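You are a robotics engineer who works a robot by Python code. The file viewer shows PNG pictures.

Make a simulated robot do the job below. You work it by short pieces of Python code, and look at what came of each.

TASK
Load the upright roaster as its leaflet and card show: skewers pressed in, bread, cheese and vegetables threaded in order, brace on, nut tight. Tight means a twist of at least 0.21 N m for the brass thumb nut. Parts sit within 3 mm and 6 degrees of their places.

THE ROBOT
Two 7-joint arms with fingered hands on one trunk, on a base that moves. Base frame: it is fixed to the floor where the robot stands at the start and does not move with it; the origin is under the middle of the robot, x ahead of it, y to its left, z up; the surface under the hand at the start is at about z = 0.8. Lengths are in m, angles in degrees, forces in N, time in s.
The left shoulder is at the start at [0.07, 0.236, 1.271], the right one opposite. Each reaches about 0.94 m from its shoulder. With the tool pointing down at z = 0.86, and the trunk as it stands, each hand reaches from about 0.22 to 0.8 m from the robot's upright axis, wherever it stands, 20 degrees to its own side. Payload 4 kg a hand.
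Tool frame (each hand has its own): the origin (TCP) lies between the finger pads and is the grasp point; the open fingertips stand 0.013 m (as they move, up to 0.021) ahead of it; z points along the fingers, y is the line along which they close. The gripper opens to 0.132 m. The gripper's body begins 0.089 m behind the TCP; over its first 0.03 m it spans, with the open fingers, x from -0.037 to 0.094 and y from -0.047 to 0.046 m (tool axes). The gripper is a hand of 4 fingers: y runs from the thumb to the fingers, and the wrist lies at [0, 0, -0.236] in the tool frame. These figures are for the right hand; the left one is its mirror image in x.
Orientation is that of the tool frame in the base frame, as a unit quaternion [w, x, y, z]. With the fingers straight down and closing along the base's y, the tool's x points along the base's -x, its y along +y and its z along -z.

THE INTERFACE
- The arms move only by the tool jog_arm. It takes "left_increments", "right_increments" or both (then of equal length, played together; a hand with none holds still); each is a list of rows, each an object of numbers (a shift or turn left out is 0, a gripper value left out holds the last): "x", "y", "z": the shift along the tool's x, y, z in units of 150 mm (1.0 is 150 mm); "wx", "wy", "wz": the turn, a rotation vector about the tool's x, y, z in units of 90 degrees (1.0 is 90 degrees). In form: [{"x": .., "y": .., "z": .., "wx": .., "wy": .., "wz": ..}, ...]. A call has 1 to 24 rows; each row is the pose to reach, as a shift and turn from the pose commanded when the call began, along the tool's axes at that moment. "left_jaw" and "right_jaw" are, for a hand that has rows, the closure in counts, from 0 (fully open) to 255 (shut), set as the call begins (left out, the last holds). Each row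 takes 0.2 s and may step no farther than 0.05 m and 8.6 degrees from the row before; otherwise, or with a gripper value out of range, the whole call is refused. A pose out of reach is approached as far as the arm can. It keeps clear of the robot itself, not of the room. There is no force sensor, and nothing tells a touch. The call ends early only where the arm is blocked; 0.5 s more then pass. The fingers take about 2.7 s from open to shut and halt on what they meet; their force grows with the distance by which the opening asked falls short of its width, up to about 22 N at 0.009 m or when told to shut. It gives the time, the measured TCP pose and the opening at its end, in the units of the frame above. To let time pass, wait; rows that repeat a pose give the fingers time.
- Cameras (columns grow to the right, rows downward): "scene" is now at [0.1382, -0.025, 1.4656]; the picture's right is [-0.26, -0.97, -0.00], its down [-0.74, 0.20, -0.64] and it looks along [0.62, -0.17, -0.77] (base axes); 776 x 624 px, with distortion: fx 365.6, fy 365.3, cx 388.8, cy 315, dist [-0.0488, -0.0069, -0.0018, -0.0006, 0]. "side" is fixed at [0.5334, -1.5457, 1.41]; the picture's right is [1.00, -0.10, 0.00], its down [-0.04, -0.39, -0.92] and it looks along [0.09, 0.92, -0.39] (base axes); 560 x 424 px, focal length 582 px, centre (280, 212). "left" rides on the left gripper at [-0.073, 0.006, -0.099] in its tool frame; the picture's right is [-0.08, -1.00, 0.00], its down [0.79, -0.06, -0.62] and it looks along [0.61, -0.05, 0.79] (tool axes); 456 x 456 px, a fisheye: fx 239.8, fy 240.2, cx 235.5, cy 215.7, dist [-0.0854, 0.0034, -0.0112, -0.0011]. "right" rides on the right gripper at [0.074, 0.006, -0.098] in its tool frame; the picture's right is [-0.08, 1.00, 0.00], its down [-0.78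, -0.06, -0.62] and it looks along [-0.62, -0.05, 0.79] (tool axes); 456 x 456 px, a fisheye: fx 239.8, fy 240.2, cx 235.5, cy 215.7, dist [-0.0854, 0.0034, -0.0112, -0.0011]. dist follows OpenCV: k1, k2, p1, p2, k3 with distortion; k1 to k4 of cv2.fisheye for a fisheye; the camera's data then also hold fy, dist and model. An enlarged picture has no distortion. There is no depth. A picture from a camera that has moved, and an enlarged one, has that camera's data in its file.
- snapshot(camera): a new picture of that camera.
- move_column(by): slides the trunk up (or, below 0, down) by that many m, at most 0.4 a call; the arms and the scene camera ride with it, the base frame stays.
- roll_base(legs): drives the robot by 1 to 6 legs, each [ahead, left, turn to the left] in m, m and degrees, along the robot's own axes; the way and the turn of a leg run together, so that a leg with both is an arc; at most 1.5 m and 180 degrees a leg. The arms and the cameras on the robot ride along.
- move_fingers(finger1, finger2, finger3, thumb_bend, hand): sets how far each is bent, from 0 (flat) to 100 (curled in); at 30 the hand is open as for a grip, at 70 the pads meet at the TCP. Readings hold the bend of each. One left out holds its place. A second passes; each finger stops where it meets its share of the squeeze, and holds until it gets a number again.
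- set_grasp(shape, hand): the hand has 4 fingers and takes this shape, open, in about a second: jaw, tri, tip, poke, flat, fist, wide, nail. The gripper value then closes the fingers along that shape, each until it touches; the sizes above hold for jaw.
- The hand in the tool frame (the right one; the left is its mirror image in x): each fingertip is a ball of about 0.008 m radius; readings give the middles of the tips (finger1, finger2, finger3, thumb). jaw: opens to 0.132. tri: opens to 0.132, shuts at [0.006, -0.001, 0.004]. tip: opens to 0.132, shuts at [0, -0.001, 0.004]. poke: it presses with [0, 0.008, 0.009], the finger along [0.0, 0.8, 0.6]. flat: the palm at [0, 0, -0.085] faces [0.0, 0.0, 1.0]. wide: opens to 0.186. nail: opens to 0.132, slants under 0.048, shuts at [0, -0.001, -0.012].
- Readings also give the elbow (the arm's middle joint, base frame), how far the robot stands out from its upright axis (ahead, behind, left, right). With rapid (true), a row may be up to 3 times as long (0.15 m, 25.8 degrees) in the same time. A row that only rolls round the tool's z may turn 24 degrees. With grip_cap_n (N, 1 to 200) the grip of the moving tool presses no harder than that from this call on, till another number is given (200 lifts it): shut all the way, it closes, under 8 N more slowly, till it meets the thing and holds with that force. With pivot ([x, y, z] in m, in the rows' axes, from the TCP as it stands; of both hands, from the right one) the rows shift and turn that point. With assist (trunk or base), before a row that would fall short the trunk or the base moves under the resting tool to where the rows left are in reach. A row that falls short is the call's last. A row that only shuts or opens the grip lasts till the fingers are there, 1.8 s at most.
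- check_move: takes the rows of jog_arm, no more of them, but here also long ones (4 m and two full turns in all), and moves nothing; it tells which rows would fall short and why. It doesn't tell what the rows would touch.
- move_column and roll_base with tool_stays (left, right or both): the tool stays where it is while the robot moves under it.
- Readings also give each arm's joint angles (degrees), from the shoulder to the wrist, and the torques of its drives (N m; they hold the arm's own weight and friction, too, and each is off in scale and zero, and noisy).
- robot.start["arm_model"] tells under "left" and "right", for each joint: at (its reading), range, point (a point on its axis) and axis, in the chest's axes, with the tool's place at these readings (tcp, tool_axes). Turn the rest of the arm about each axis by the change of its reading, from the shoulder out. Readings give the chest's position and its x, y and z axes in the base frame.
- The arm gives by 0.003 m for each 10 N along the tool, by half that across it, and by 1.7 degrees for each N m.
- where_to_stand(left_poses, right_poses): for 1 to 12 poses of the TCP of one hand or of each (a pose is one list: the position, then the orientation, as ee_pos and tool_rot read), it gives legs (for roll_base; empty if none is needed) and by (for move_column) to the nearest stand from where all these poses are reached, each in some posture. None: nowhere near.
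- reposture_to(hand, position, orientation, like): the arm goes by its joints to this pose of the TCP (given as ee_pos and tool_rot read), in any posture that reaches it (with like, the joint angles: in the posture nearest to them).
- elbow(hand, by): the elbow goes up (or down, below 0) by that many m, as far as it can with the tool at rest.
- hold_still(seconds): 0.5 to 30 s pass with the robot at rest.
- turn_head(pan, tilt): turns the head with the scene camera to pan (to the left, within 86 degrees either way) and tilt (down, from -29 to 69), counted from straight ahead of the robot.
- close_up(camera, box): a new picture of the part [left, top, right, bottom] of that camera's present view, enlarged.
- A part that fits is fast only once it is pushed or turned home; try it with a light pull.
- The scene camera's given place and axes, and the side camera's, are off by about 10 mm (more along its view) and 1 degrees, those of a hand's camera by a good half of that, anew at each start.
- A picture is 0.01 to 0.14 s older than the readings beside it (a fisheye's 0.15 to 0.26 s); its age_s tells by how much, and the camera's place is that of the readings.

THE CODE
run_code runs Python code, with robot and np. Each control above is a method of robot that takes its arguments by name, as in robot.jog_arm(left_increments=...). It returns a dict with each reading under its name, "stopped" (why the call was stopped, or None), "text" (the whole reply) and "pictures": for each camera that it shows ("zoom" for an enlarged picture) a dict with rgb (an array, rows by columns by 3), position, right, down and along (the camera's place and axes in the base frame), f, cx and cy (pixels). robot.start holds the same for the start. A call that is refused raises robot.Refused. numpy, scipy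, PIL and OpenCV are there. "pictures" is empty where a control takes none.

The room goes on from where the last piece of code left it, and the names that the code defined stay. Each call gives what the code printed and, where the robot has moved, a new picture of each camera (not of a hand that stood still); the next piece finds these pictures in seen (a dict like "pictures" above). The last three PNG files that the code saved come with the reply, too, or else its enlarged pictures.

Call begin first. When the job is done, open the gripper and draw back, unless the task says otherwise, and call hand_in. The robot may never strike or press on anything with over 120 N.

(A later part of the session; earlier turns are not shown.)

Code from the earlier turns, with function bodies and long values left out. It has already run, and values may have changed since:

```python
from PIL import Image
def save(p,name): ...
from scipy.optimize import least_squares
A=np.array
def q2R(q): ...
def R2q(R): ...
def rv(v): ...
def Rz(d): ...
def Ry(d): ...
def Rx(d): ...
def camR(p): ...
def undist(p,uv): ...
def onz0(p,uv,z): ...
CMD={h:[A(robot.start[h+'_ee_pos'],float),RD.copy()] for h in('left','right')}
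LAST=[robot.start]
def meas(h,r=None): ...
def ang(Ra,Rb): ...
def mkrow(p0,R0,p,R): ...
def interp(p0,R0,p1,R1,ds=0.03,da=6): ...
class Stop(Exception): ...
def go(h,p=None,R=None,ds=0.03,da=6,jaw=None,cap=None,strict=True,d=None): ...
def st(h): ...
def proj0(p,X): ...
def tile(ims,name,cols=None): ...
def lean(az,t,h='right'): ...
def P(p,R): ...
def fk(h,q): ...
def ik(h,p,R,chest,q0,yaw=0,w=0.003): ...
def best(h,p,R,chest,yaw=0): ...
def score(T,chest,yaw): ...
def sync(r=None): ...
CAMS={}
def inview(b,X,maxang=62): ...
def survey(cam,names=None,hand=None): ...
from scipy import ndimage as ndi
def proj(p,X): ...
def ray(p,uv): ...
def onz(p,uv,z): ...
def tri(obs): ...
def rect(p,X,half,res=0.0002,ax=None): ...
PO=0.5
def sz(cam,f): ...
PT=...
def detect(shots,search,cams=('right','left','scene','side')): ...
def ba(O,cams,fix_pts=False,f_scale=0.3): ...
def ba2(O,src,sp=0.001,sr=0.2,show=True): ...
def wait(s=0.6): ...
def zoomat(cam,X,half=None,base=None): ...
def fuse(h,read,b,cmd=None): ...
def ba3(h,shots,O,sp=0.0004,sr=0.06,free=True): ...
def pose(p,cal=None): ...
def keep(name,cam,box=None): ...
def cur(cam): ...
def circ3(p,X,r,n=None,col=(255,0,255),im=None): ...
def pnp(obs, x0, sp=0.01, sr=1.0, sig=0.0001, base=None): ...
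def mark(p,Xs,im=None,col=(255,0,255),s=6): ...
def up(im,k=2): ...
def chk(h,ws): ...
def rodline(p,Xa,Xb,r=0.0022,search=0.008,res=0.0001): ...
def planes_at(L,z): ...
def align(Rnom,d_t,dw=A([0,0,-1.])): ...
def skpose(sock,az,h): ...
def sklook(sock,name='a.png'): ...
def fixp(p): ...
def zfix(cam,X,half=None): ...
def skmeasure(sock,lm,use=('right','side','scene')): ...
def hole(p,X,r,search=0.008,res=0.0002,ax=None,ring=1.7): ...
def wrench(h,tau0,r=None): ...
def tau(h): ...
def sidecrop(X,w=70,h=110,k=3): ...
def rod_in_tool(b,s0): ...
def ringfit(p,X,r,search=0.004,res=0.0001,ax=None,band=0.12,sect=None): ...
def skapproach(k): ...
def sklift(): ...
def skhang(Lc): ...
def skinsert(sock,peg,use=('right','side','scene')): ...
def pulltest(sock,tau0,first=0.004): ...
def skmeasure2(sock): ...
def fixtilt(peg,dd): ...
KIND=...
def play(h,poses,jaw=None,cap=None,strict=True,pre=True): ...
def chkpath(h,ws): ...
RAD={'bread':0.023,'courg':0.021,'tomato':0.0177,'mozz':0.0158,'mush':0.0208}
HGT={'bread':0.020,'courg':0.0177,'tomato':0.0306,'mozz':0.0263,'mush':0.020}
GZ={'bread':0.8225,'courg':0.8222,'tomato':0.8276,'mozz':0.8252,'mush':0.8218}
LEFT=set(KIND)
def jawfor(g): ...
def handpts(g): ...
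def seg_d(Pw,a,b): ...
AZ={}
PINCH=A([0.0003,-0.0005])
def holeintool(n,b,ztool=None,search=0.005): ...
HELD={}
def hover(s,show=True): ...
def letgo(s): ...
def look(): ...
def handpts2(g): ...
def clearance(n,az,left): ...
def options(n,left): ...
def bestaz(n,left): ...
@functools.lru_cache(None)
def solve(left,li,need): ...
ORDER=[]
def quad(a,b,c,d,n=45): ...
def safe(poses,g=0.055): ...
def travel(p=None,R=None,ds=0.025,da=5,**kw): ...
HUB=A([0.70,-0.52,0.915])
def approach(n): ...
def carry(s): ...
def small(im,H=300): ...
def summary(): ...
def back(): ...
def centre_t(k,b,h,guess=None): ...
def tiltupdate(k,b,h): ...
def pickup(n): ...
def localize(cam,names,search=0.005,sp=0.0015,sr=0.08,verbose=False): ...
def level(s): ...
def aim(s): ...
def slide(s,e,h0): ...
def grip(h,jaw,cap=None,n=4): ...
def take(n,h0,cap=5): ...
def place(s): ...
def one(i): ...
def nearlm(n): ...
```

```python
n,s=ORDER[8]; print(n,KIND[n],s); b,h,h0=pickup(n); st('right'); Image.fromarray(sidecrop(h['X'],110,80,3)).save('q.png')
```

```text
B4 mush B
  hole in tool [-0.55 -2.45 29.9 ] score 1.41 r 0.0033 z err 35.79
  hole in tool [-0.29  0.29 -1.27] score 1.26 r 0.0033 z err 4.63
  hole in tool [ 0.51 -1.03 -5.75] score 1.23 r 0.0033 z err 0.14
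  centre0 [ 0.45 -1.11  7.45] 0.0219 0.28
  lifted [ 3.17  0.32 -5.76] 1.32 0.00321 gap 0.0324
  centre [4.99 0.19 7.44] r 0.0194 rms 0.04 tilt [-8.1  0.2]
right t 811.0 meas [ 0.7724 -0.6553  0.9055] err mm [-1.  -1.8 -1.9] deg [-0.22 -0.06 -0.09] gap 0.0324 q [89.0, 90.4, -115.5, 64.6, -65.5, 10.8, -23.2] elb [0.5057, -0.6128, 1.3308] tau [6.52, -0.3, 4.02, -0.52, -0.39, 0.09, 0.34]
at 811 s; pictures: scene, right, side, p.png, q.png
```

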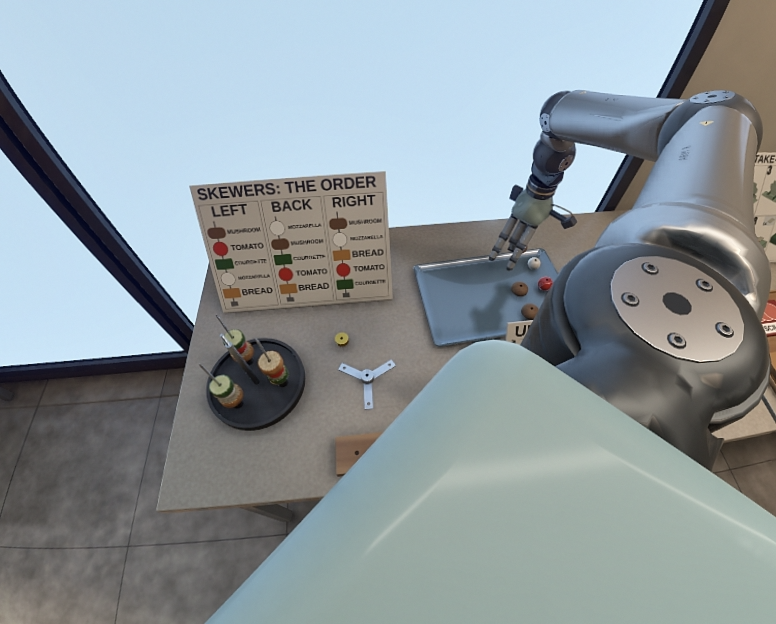

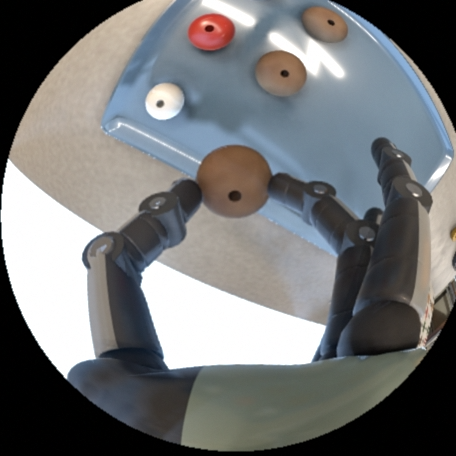

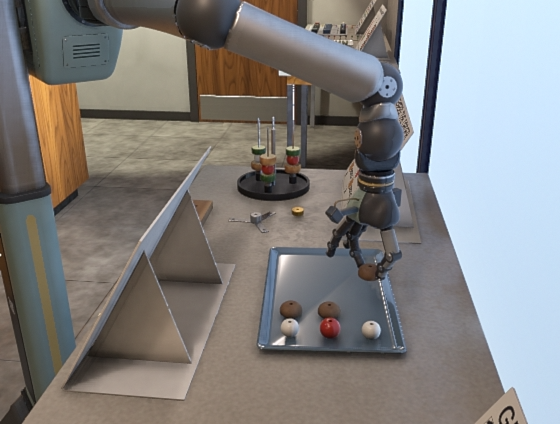

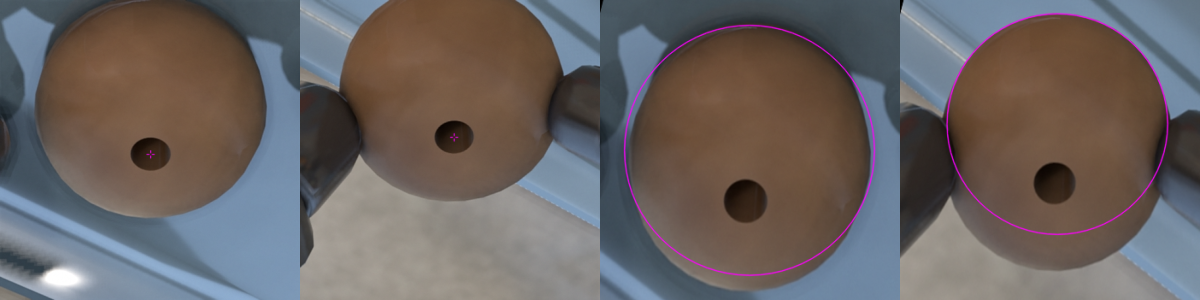

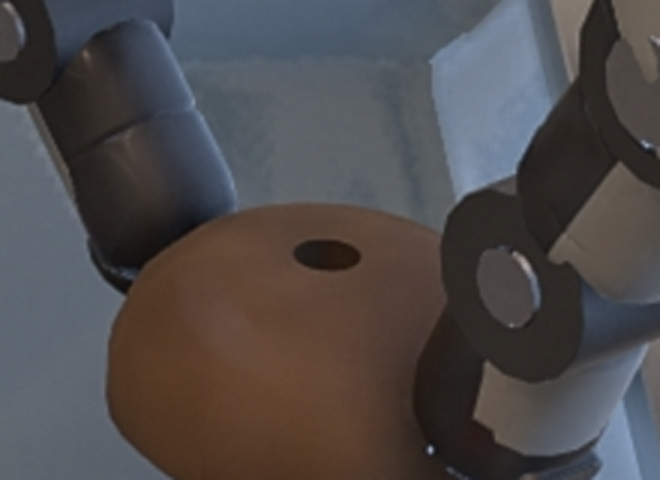

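```python
go('right',d=[0,0,-0.075],ds=0.015); ims=[]
for i in range(4):
    r=wait(0.6 if i==0 else 3); b=cur('right'); h=holeintool(n,b,h0['t'][2],search=0.007); print(r['time_s'],(h['t']*1000).round(2),round(h['r'],5),r['right_finger_gap'],r['right_fingertips'][1],r['right_fingertips'][3]); ims.append(small(h['z']))
tile(ims+[small(sidecrop(h['X']-[0,0,0.01],120,90,3))],'a.png')
```

```text
813.0 [ 3.18  0.31 -5.76] 0.00321 0.0324 [0.0001, 0.024, 0.0047] [0.0, -0.026, 0.0032]
816.0 [ 3.18  0.31 -5.76] 0.00321 0.0324 [0.0001, 0.024, 0.0047] [0.0, -0.026, 0.0032]
819.0 [ 3.18  0.31 -5.76] 0.00321 0.0324 [0.0001, 0.024, 0.0047] [0.0, -0.026, 0.0032]
822.0 [ 3.18  0.31 -5.76] 0.00321 0.0324 [0.0001, 0.024, 0.0047] [0.0, -0.026, 0.0032]
at 822 s; pictures: scene, right, side, a.png
```

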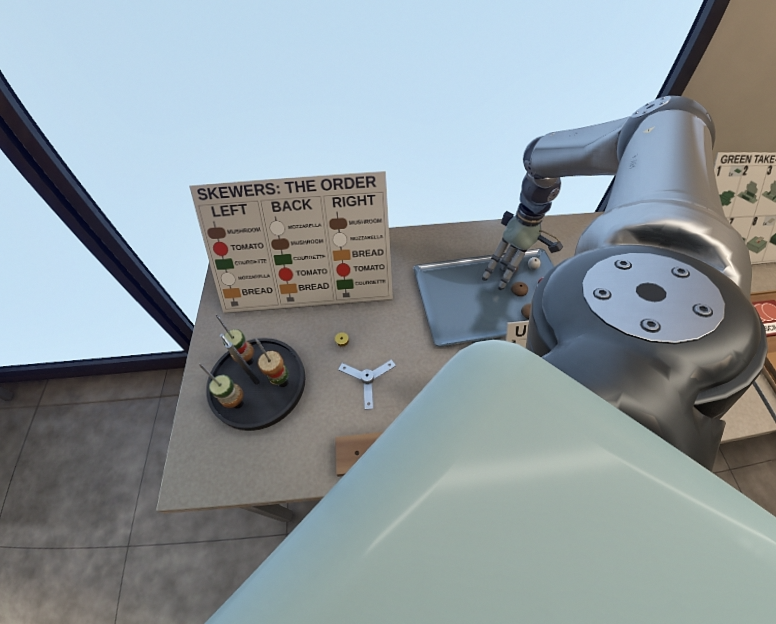

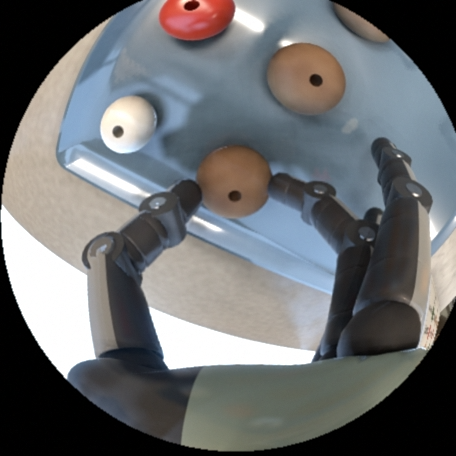

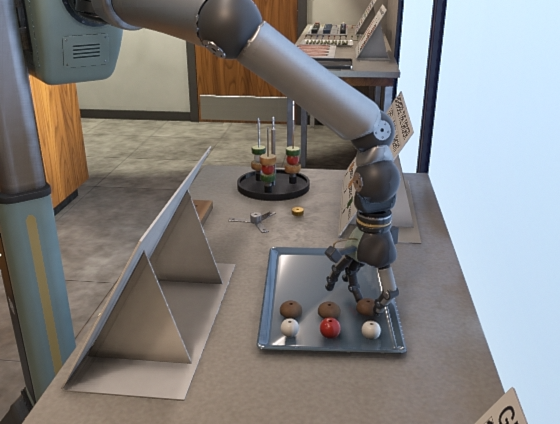

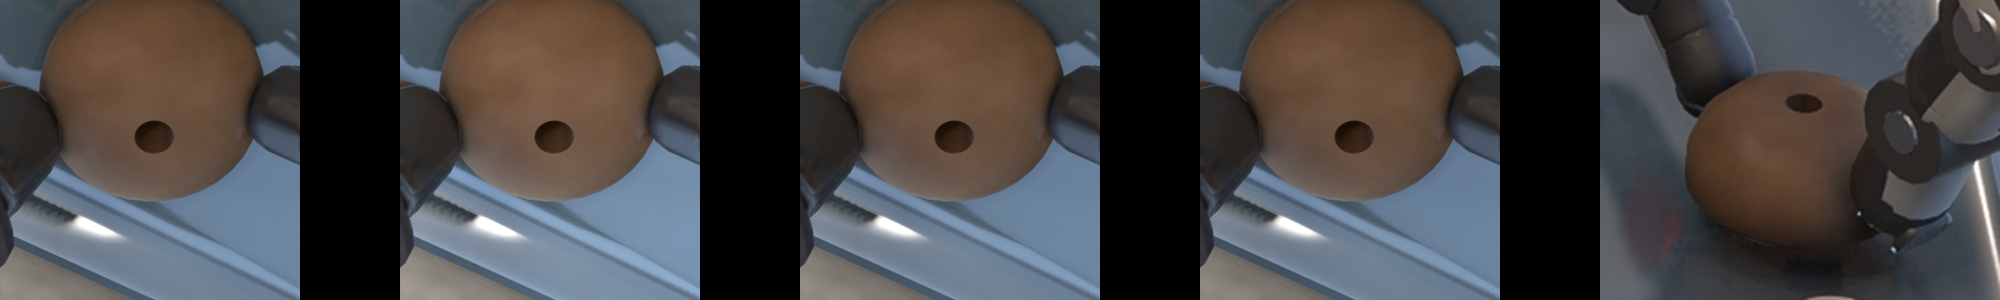

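```python
def hole3d(p,X,n0,r=0.00333):
    # fit a circle in space to the rim of a hole; X: rough centre, n0: rough axis
    n0=A(n0,float)/np.linalg.norm(n0); a=np.cross(n0,[0.3,0.9,0.1]); a/=np.linalg.norm(a); c=np.cross(n0,a)
    an=np.linspace(0,2*np.pi,120,endpoint=False); t=np.linspace(0.72,1.28,57); u0=proj(p,X)[0]
    rim=proj(p,A(X)+r*(np.cos(an)[:,None]*a+np.sin(an)[:,None]*c)); S=u0+(rim-u0)[:,None,:]*t[None,:,None]
    g=ndi.gaussian_filter(np.asarray(p['rgb']).astype('float32').mean(2),0.7)
    v=ndi.map_coordinates(g,[S[...,1]-PO,S[...,0]-PO],order=3); dv=np.maximum(np.gradient(v,axis=1),0)
    w=np.maximum(dv-0.5*dv.max(1,keepdims=True),0)+1e-9; e=(w*t).sum(1)/w.sum(1); uv=u0+(rim-u0)*e[:,None]
    o,R=pose(p); D=undist(p,uv)@R.T
    def f(x):
        n=n0+x[3]*a+x[4]*c; n/=np.linalg.norm(n); C=A(X)+x[:3]; Pp=o+D*(((C-o)@n)/(D@n))[:,None]; return (np.linalg.norm(Pp-C,axis=1)-r)*1000
    s=least_squares(f,np.zeros(5),x_scale=[.001]*3+[.02]*2,loss='cauchy',f_scale=0.02); x=s.x; n=n0+x[3]*a+x[4]*c
    return A(X)+x[:3],n/np.linalg.norm(n),np.median(np.abs(s.fun))
def heldpose(ztool,search=0.007):
    b=cur('right'); h=holeintool(None,b,ztool,search); z=zoomat('right',h['X'],38); X,nn,rms=hole3d(z,h['X'],-b['tR'][:,2])
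    return b['tR'].T@(X-b['tp']),b['tR'].T@nn,rms
X,nn,rms=hole3d(h0['z'],h0['X'],[0,0,1]); print('upright before the grip',((X-h0['X'])*1000).round(2),np.degrees(nn[:2]).round(1),rms)
t_,u_,rms=heldpose(-0.002); print('held',(t_*1000).round(2),np.degrees(u_[:2]).round(1),rms)
p0,R0=CMD['right']
go('right',d=[0,0.075,0.004],ds=0.025); go('right',R=Rz(25)@R0,da=6); go('right',d=[-0.05,0,0],ds=0.025); go('right',R=R0,da=6); go('right',d=[0.03,0,0],ds=0.025); wait()
t_,u_,rms=heldpose(-0.002); print('held',(t_*1000).round(2),np.degrees(u_[:2]).round(1),rms,LAST[0]['right_finger_gap'])
```

```text
upright before the grip [-0.23 -0.1   0.37] [-0.1 -0. ] 0.003798989765174069
held [ 1.01  0.16 -2.45] [0.2 0.9] 0.004374074564868083
held [ 1.08  0.22 -2.32] [0.1 0.9] 0.0041306510997667426 0.0323
at 829 s; pictures: scene, right, side, 2082_zoom.png, 2095_zoom.png, 2096_zoom.png
```

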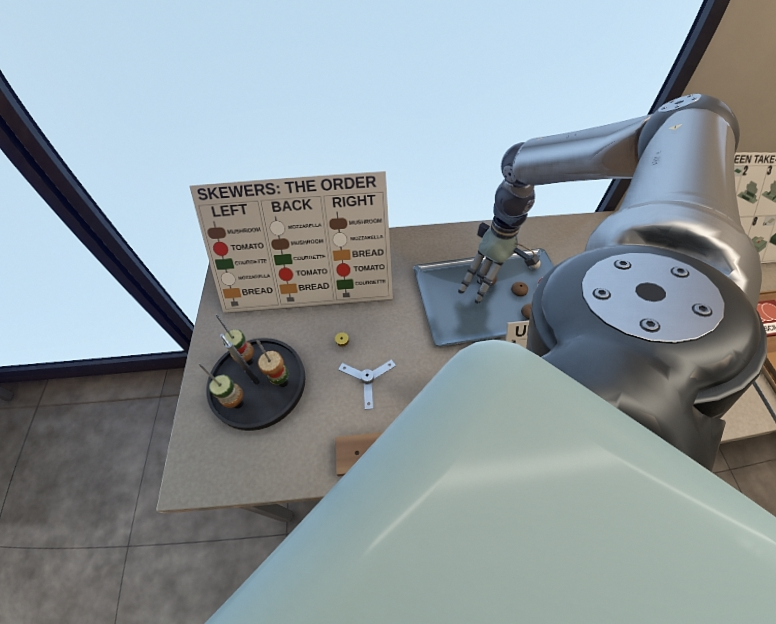

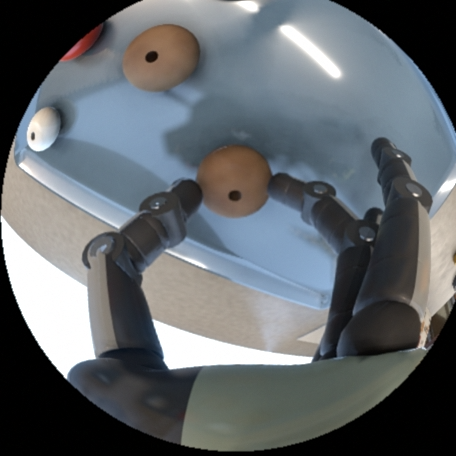

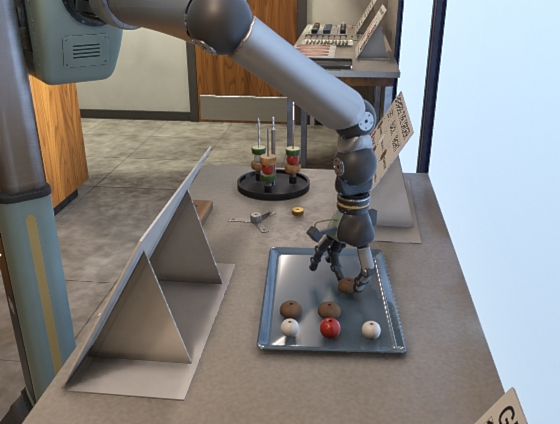

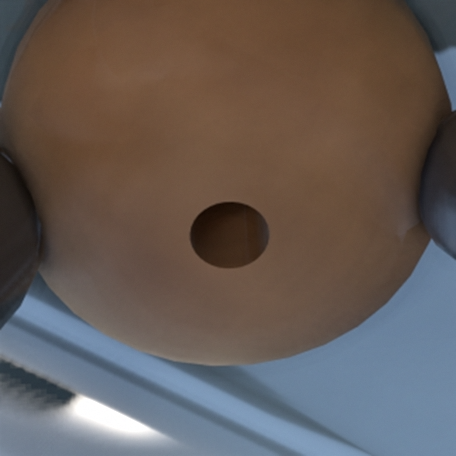

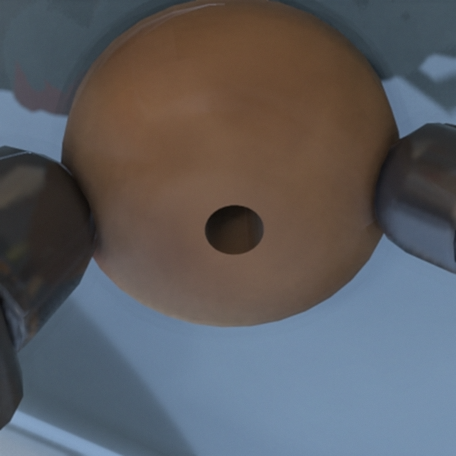

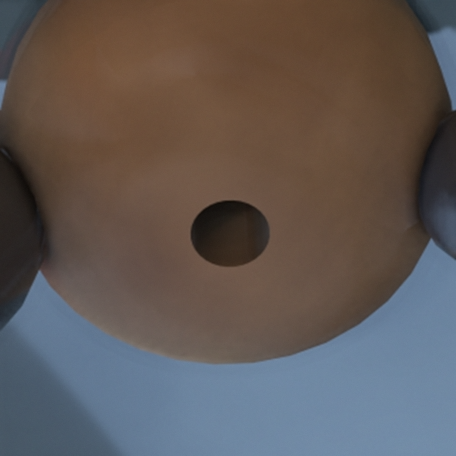

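```python
def updheld(verbose=True):
    t_,u_,rms=heldpose(HELD['top'][2]); 
    if rms>0.03: print('  poor hole fit',rms); return
    HELD['top']=t_; HELD['up']=u_
    if verbose: print('  held',(t_*1000).round(2),np.degrees(u_[:2]).round(1),LAST[0]['right_finger_gap'])
def level(s):
    k=HELD['k']; updheld(); b=CAMS['right']
    p0,R0=CMD['right']; u=b['tR']@HELD['up']; t=np.degrees(np.arccos(u[2]))
    if t>9: raise Stop('tilted %.1f'%t)
    if t>1.0:
        W=rv(np.cross(u,[0,0,1.])); bot=p0+R0@(HELD['top']-HELD['up']*HGT[k]); go('right',bot+W@(p0-bot),W@R0); wait()
def aim(s):
    level(s); k=HELD['k']
    for it in range(4):
        if it>0: updheld(False)
        e,b,h=hover(s,it>0)
        if it>0 and np.hypot(*e[:2])<0.0007 or it==3: break
        if np.hypot(*e[:2])>0.006: raise Stop('far off')
        g=1 if it==0 else 0.75
        go('right',d=[-g*e[0],-g*e[1],(0.0045 if it==0 else 0.003)-e[2]],ds=0.003); wait()
    if np.hypot(*e[:2])>0.0011 or HELD['res'].max()>1.6: raise Stop('not aligned')
    return e,b,h
def pickup(n):
    b,h0=approach(n); b,h=take(n,h0); updheld(); return b,h,h0
HELD['top']=t_; HELD['up']=u_
go('right',d=[0,0,0.07],ds=0.015); place(s)
```

```text
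held [ 0.95  0.38 -1.72] [-0.2  0.8] 0.0319
in tool [ 0.99  0.35 -1.73] ['hand', 'scene'] [0.02 0.01] X-hand [ 0.06 -0.05 -0.13] bottom - tip [-0.24 -3.13  3.73]
in tool [ 0.98  0.34 -1.7 ] ['hand', 'scene'] [0.05 0.02] X-hand [ 0.06 -0.03 -0.01] bottom - tip [0.27 0.43 4.16]
  slide 0.005 [ 0.3 -0.   0.1] [-0.1  0. ] 0.0319
  slide 0.011 [ 0.5 -1.1  0.5] [-0.  0.] 0.0319
  slide 0.028 [0.2 0.2 0.1] [0. 0.] 0.0319
  slide 0.0792 [ 0.7  0.2 -0.2] [0. 0.] 0.0319
at 866 s; pictures: scene, right, side, s.png
```

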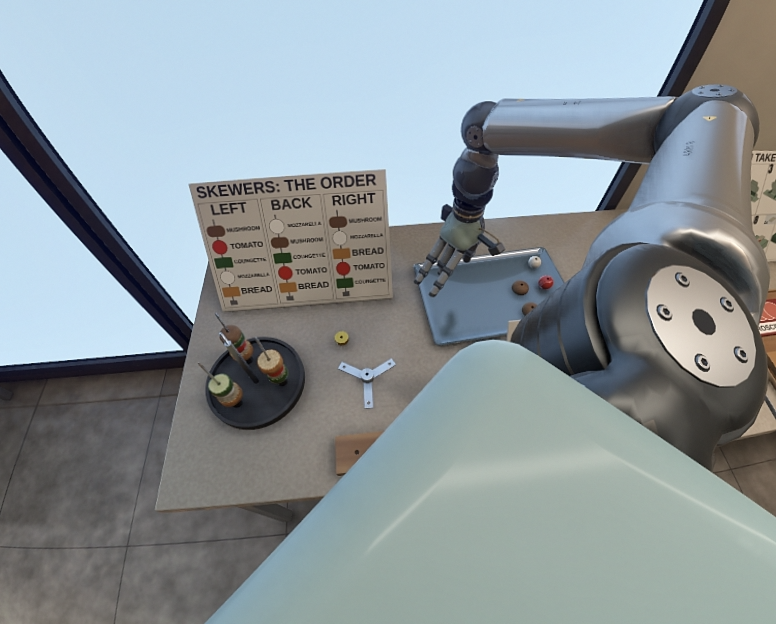

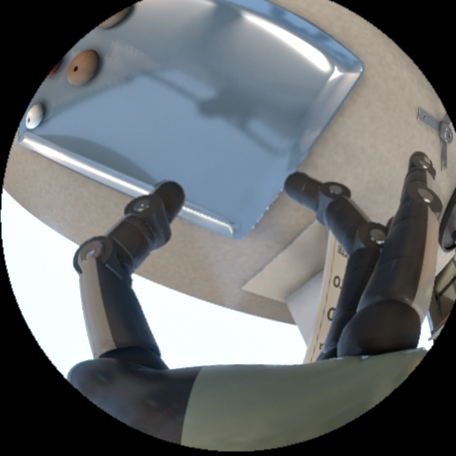

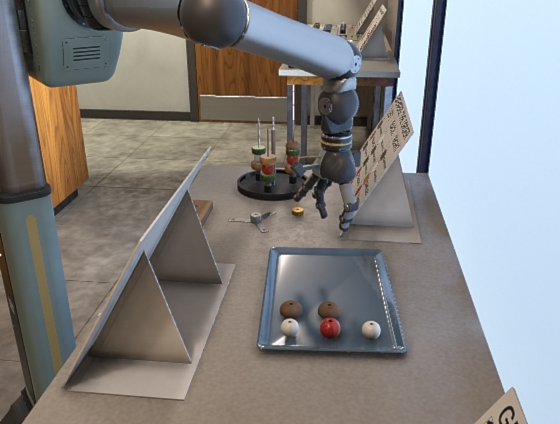

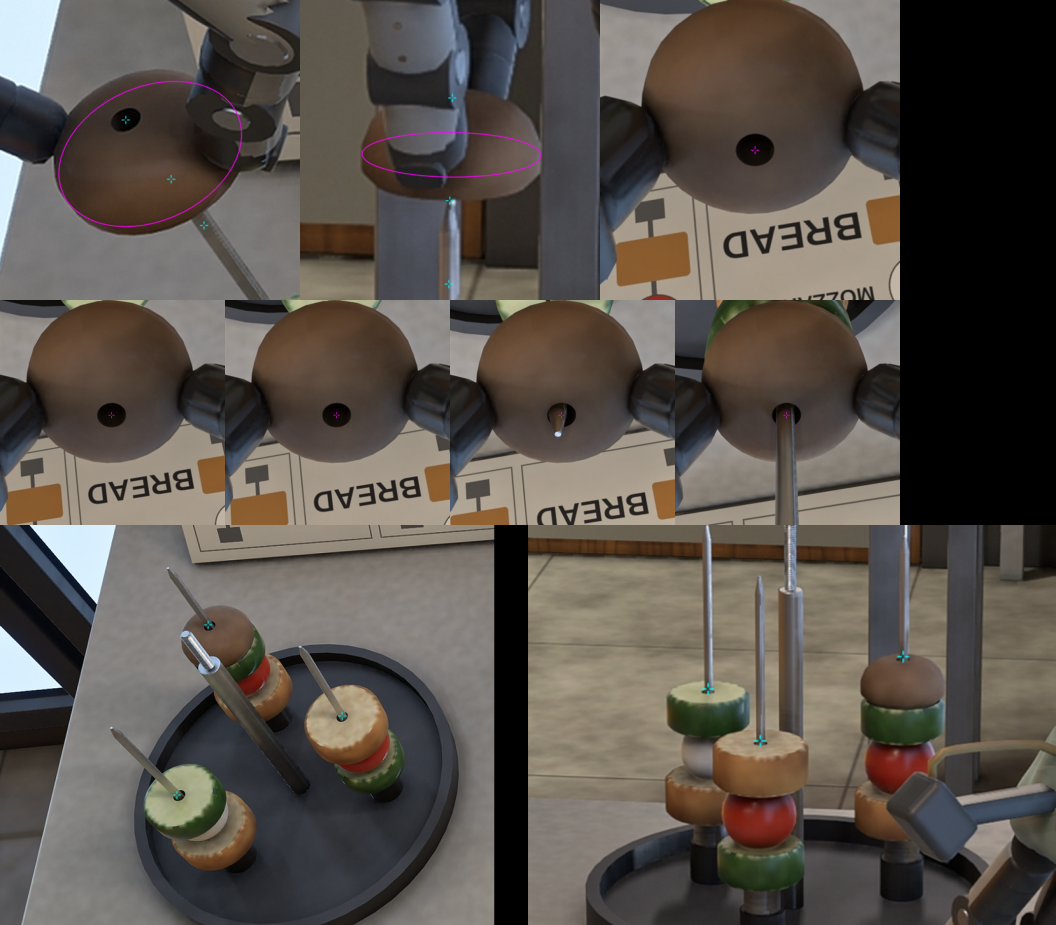

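```python
def one(i):
    n,s=ORDER[i]; print('==',n,KIND[n],s); b,h,h0=pickup(n); d=HELD['top']-h0['t']
    if h['score']<0.2 or np.abs(d[:2]).max()>0.0025 or abs(d[2])>0.0045 or abs(HELD['up'][2])<0.99:
        tile([mark(h0['z'],[h0['X']]),mark(h['z'],[h['X']])],'a.png'); raise Stop('shifted in the pinch')
    print('  elbow',LAST[0]['right_elbow']); place(s)
one(9)
```

```text
== M5 tomato L
  hole in tool [-1.2   1.96 25.45] score 1.23 r 0.0033 z err 36.25
  hole in tool [-0.07 -1.73 -7.07] score 1.2 r 0.0033 z err 3.72
  hole in tool [ -0.21  -0.29 -10.69] score 1.21 r 0.0033 z err 0.11
  lifted [  0.04  -0.76 -10.69] 1.66 0.00329 gap 0.0313
  held [ -0.2   -0.77 -10.38] [-0.5 -0.4] 0.0313
  elbow [0.4345, -0.6562, 1.3375]
  held [ -0.46   0.24 -10.28] [-0.6  0.8] 0.0318
in tool [ -0.42   0.2  -10.26] ['hand', 'scene'] [0.37 0.17] X-hand [ 0.1  -0.27 -0.74] bottom - tip [ 0.11 -1.35  3.23]
in tool [ -0.42   0.2  -10.26] ['hand', 'scene'] [0.35 0.16] X-hand [-0.01 -0.19 -0.56] bottom - tip [-0.31 -0.99  4.96]
in tool [ -0.41   0.2  -10.26] ['hand', 'scene'] [0.42 0.19] X-hand [ 0.22 -0.35 -0.95] bottom - tip [0.13 0.53 3.17]
  slide 0.005 [-0.1  0.3 -0.3] [-0.  0.] 0.0318
  slide 0.011 [ 0.8  0.2 -0.2] [0.1 0. ] 0.0318
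  slide 0.0386 [ 0.9  0.6 -1. ] [0. 0.] 0.0317
  slide 0.0835 [ 1.7  1.2 -0.8] [0. 0.] 0.0311
at 922 s; pictures: scene, right, side, s.png
```

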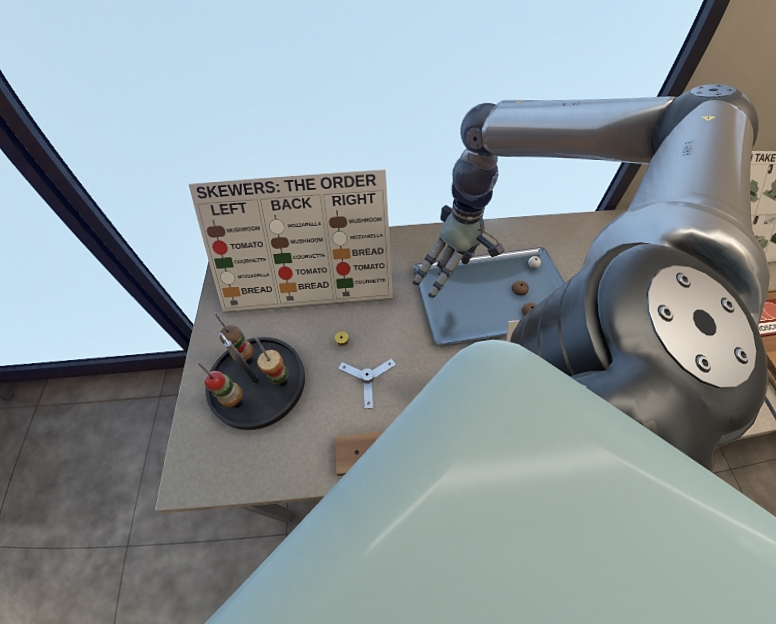

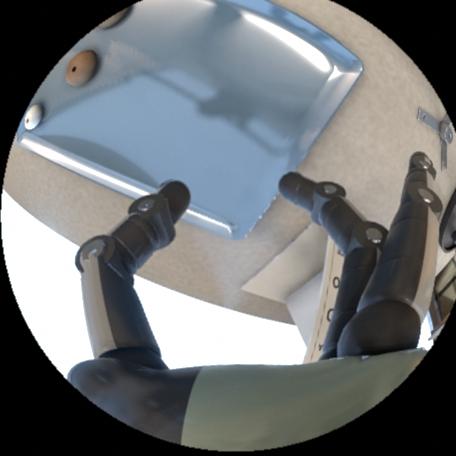

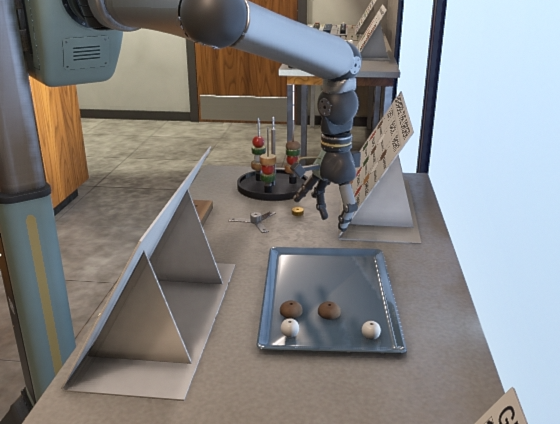

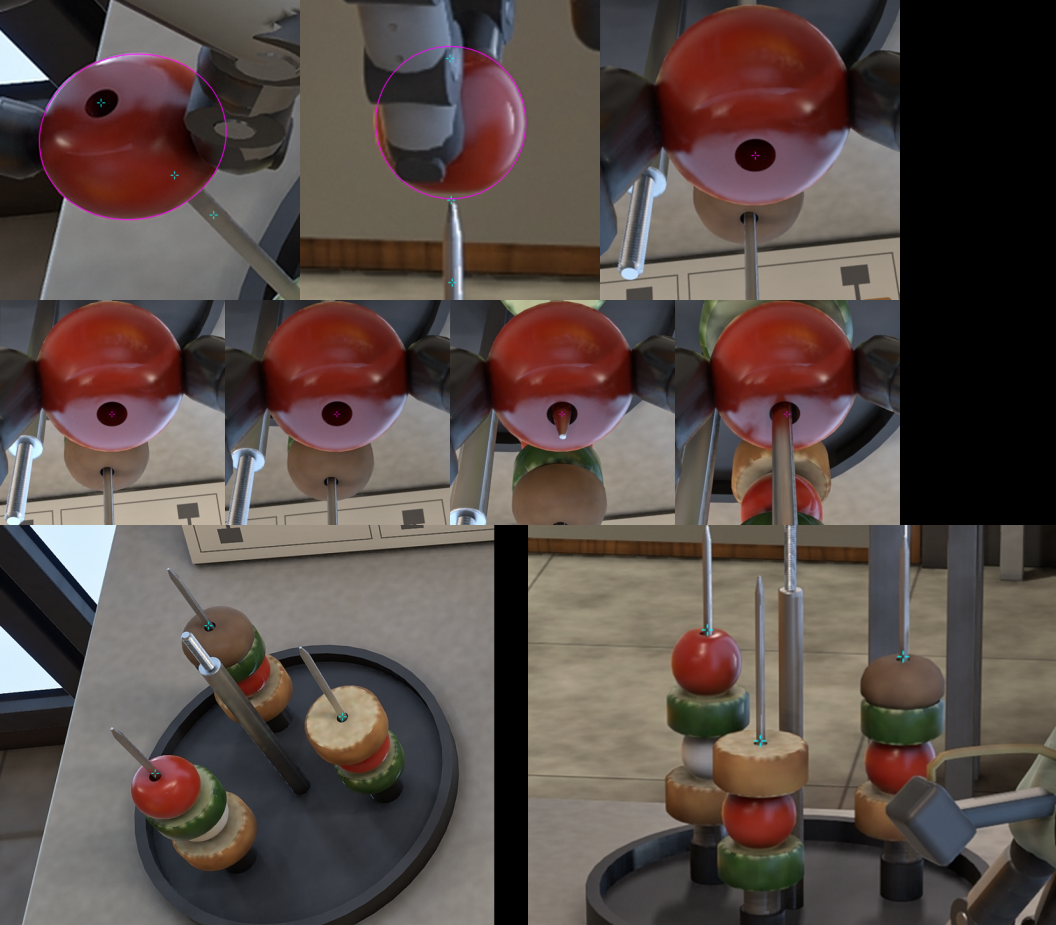

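```python
one(10)
```

```text
== F5 mozz R
  hole in tool [ 3.33 -2.36 26.77] score 0.57 r 0.0033 z err 35.66
  hole in tool [-1.02  0.28 -3.89] score 0.47 r 0.0033 z err 5.01
  hole in tool [ 0.95 -0.62 -9.03] score 0.39 r 0.0033 z err -0.13
  hole in tool [ 0.47 -0.77 -9.35] score 0.4 r 0.0033 z err -0.46
  lifted [ 0.32 -0.81 -9.35] 0.94 0.00333 gap 0.0268
  held [ 0.56 -0.77 -9.73] [-0.1 -0.6] 0.0268
  elbow [0.356, -0.6734, 1.3181]
  held [ 0.38 -0.77 -9.68] [-0.2 -0.5] 0.0271
in tool [ 0.41 -0.78 -9.68] ['hand', 'scene', 'side'] [1.19 0.25 0.33] X-hand [-0.29  0.25 -2.05] bottom - tip [-0.49  0.63  3.7 ]
in tool [ 0.4  -0.78 -9.67] ['hand', 'scene', 'side'] [1.15 0.25 0.34] X-hand [-0.11  0.23 -2.15] bottom - tip [ 0.02 -0.08  4.2 ]
  slide 0.005 [ 0.1  1.  -0.1] [ 0. -0.] 0.0271
  slide 0.011 [-0.2  1.1 -0.4] [0.1 0. ] 0.0271
  slide 0.0343 [-0.2  2.2  0.5] [0. 0.] 0.0271
  slide 0.0792 [0.5 2.3 0.2] [0. 0.] 0.0271
at 975 s; pictures: scene, right, side, s.png
```

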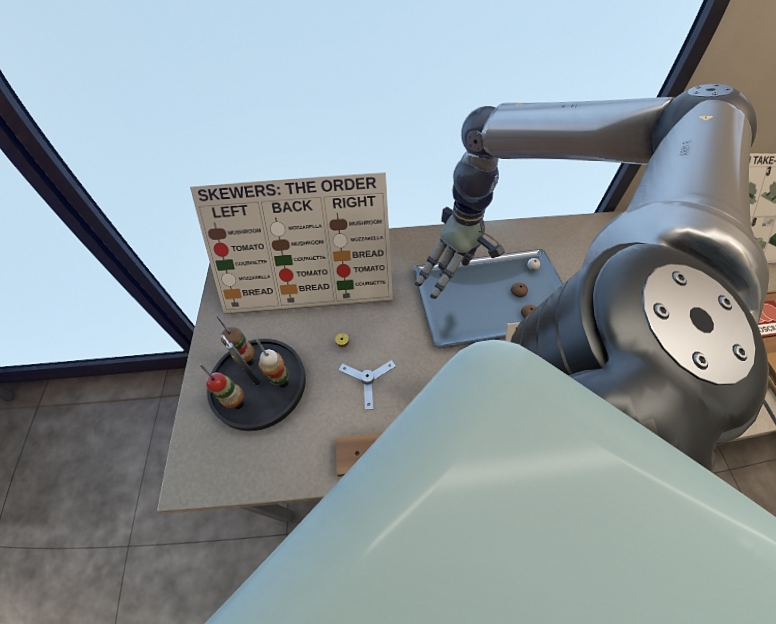

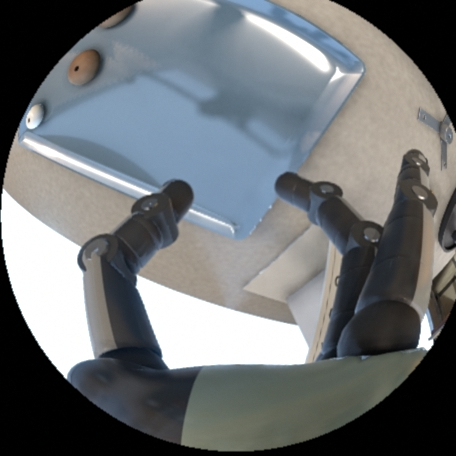

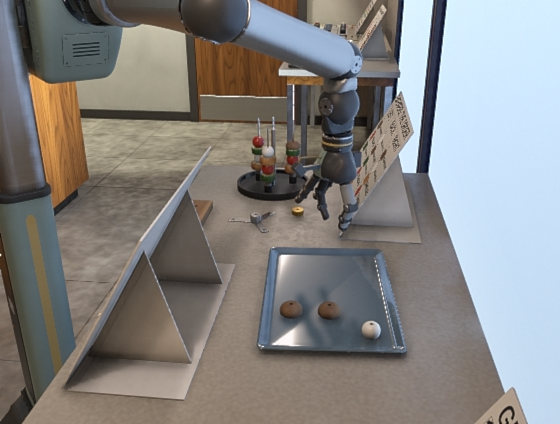

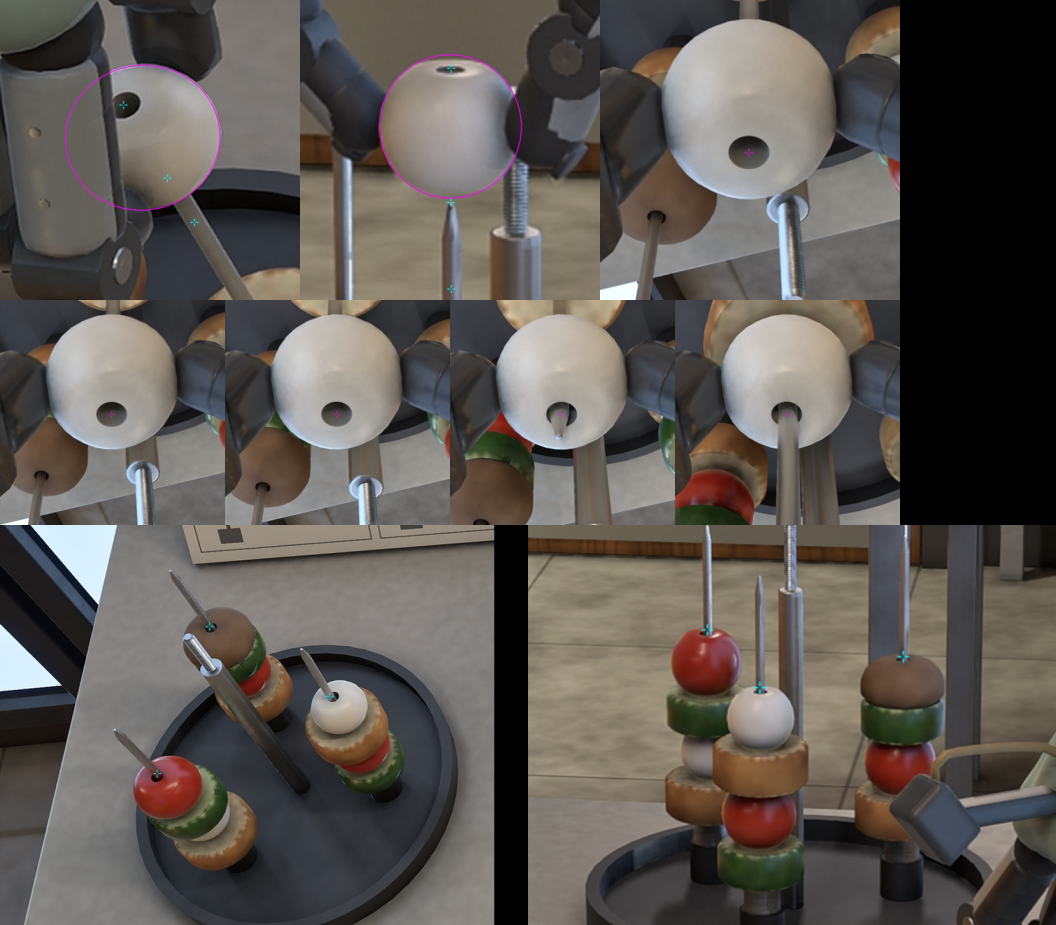

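```python
GZ['mush']=0.8211
def approach(n):
    k=KIND[n]; R=lean(AZ[n],0); X=PT[n]; jw=jawfor(2*RAD[k]+0.011)
    travel([0.69,-0.45,0.92],jaw=jw,cap=200); travel(HUB,R,da=7); travel([X[0],X[1],0.895]); go('right',[X[0],X[1],GZ[k]+0.036],ds=0.012); wait()
    for it,dz in enumerate([0.004,0,0,0]):
        b=cur('right'); h=holeintool(n,b,search=0.007)
        if h['score']<0.2 or h['rms']>0.15: raise Stop('hole not found')
        z=zoomat('right',h['X'],38); X3,nn,rms=hole3d(z,h['X'],[0,0,1],r=0.00334); t3=b['tR'].T@(X3-b['tp'])
        zerr=t3[2]+(X[2]-GZ[k]); print('  hole',(t3*1000).round(2),'z err',round(zerr*1000,2),'by pose',round((b['tp'][2]-GZ[k])*1000,2),round(rms,3))
        if rms<0.03 and abs(zerr-(b['tp'][2]-GZ[k]))<0.003: h['t']=t3
        else: zerr=b['tp'][2]-GZ[k]
        d=b['tR']@np.r_[h['t'][:2]-PINCH,0]; d[2]=dz-zerr
        if it>=2 and np.abs(d).max()<0.0006 or it==3: break
        go('right',d=d,ds=0.007); wait()
    return b,h
one(11)
```

```text
== M4 mush L
  hole [-0.7  -2.7  28.81] z err 35.41 by pose 35.41 0.006
  hole [ 0.05  0.32 -2.89] z err 3.71 by pose 3.94 0.006
  hole [-0.01 -0.62 -5.75] z err 0.85 by pose 0.57 0.005
  hole [ 0.76 -0.69 -6.44] z err 0.16 by pose -0.43 0.005
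  lifted [ 0.89 -0.79 -6.44] 1.47 0.00333 gap 0.0346
  held [ 0.96 -0.83 -6.45] [-0.  -0.3] 0.0346
  elbow [0.4373, -0.6529, 1.3323]
  held [ 0.95 -0.64 -6.1 ] [-0.3  0. ] 0.0344
in tool [ 0.93 -0.62 -6.1 ] ['hand', 'scene'] [0.45 0.21] X-hand [ 0.37 -0.48 -1.29] bottom - tip [-0.63 -1.98  4.15]
in tool [ 0.9  -0.63 -6.05] ['hand', 'scene'] [0.4  0.18] X-hand [-0.11 -0.16 -0.55] bottom - tip [-0.2   0.15  3.83]
  slide 0.005 [ 0.1  0.3 -0.4] [ 0. -0.] 0.0344
  slide 0.011 [0.6 0.6 0. ] [ 0. -0.] 0.0344
  slide 0.028 [ 0.6  0.8 -0.3] [0. 0.] 0.0344
  slide 0.0529 [ 0.7  0.5 -0.3] [0. 0.] 0.0344
at 1025 s; pictures: scene, right, side, s.png
```

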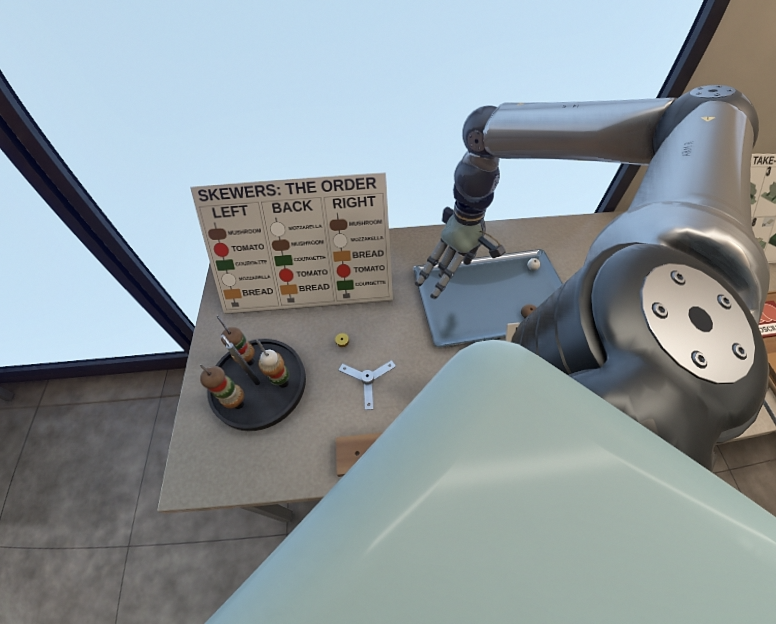

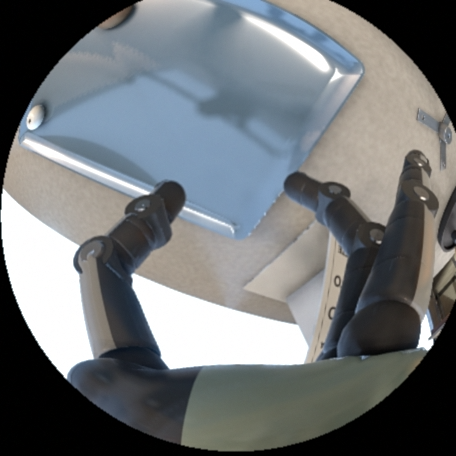

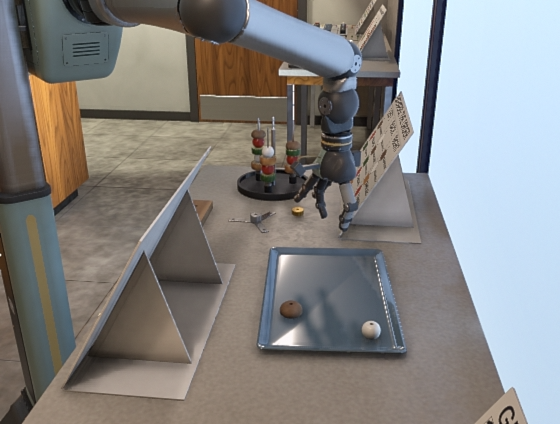

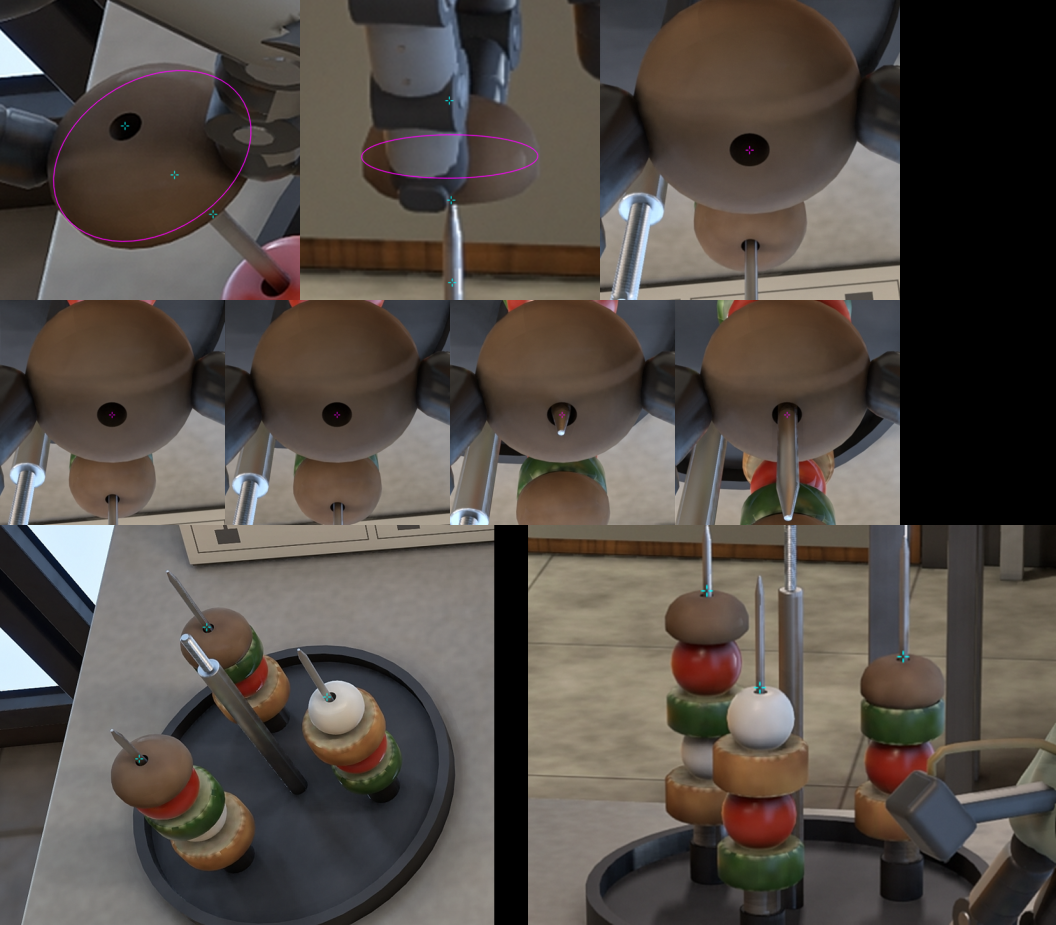

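```python
one(12)
```

```text
== B5 mozz B
  hole [-0.79 -3.57 27.38] z err 36.28 by pose 35.59 0.006
  hole [ 1.93 -1.04 -4.1 ] z err 4.8 by pose 3.41 0.007
  hole [-0.43 -0.19 -8.64] z err 0.26 by pose -0.87 0.009
  hole [-0.27 -0.18 -8.87] z err 0.03 by pose -1.0 0.007
  lifted [-0.77  0.24 -8.87] 1.0 0.00335 gap 0.0296
  held [-0.2   0.26 -9.62] [0.2 0.8] 0.0296
  elbow [0.5172, -0.6095, 1.3288]
  held [-2.56  1.1  -8.41] [-0.5  3. ] 0.028
in tool [-2.63  1.1  -8.3 ] ['hand', 'scene'] [0.07 0.03] X-hand [ 0.22 -0.15 -0.33] bottom - tip [ 1.32 -3.3   3.11]
in tool [-2.65  1.1  -8.27] ['hand', 'scene', 'side'] [1.18 1.17 1.54] X-hand [ 2.32  0.02 -1.44] bottom - tip [1.93 0.35 2.93]
in tool [-2.65  1.1  -8.28] ['hand', 'scene', 'side'] [1.39 1.16 1.56] X-hand [ 2.4   0.26 -1.36] bottom - tip [ 1.2  -0.07  3.03]
in tool [-2.66  1.1  -8.27] ['hand', 'scene'] [0.17 0.08] X-hand [ 0.1  -0.13 -0.42] bottom - tip [-2.18 -0.46  4.38]
Traceback (most recent call last):
  File "code81", line 1, in <module>
    one(12)
    ~~~^^^^
  File "code78", line 6, in one
    print('  elbow',LAST[0]['right_elbow']); place(s)
                                             ~~~~~^^^
  File "code68", line 41, in place
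    carry(s); e,b,h=aim(s); slide(s,e,h); letgo(s); back(); look(); summary()
                    ~~~^^^
  File "code77", line 22, in aim
    if np.hypot(*e[:2])>0.0011 or HELD['res'].max()>1.6: raise Stop('not aligned')
                                                         ^^^^^^^^^^^^^^^^^^^^^^^^^
Stop: not aligned
at 1059 s; pictures: scene, right, side, a.png
```

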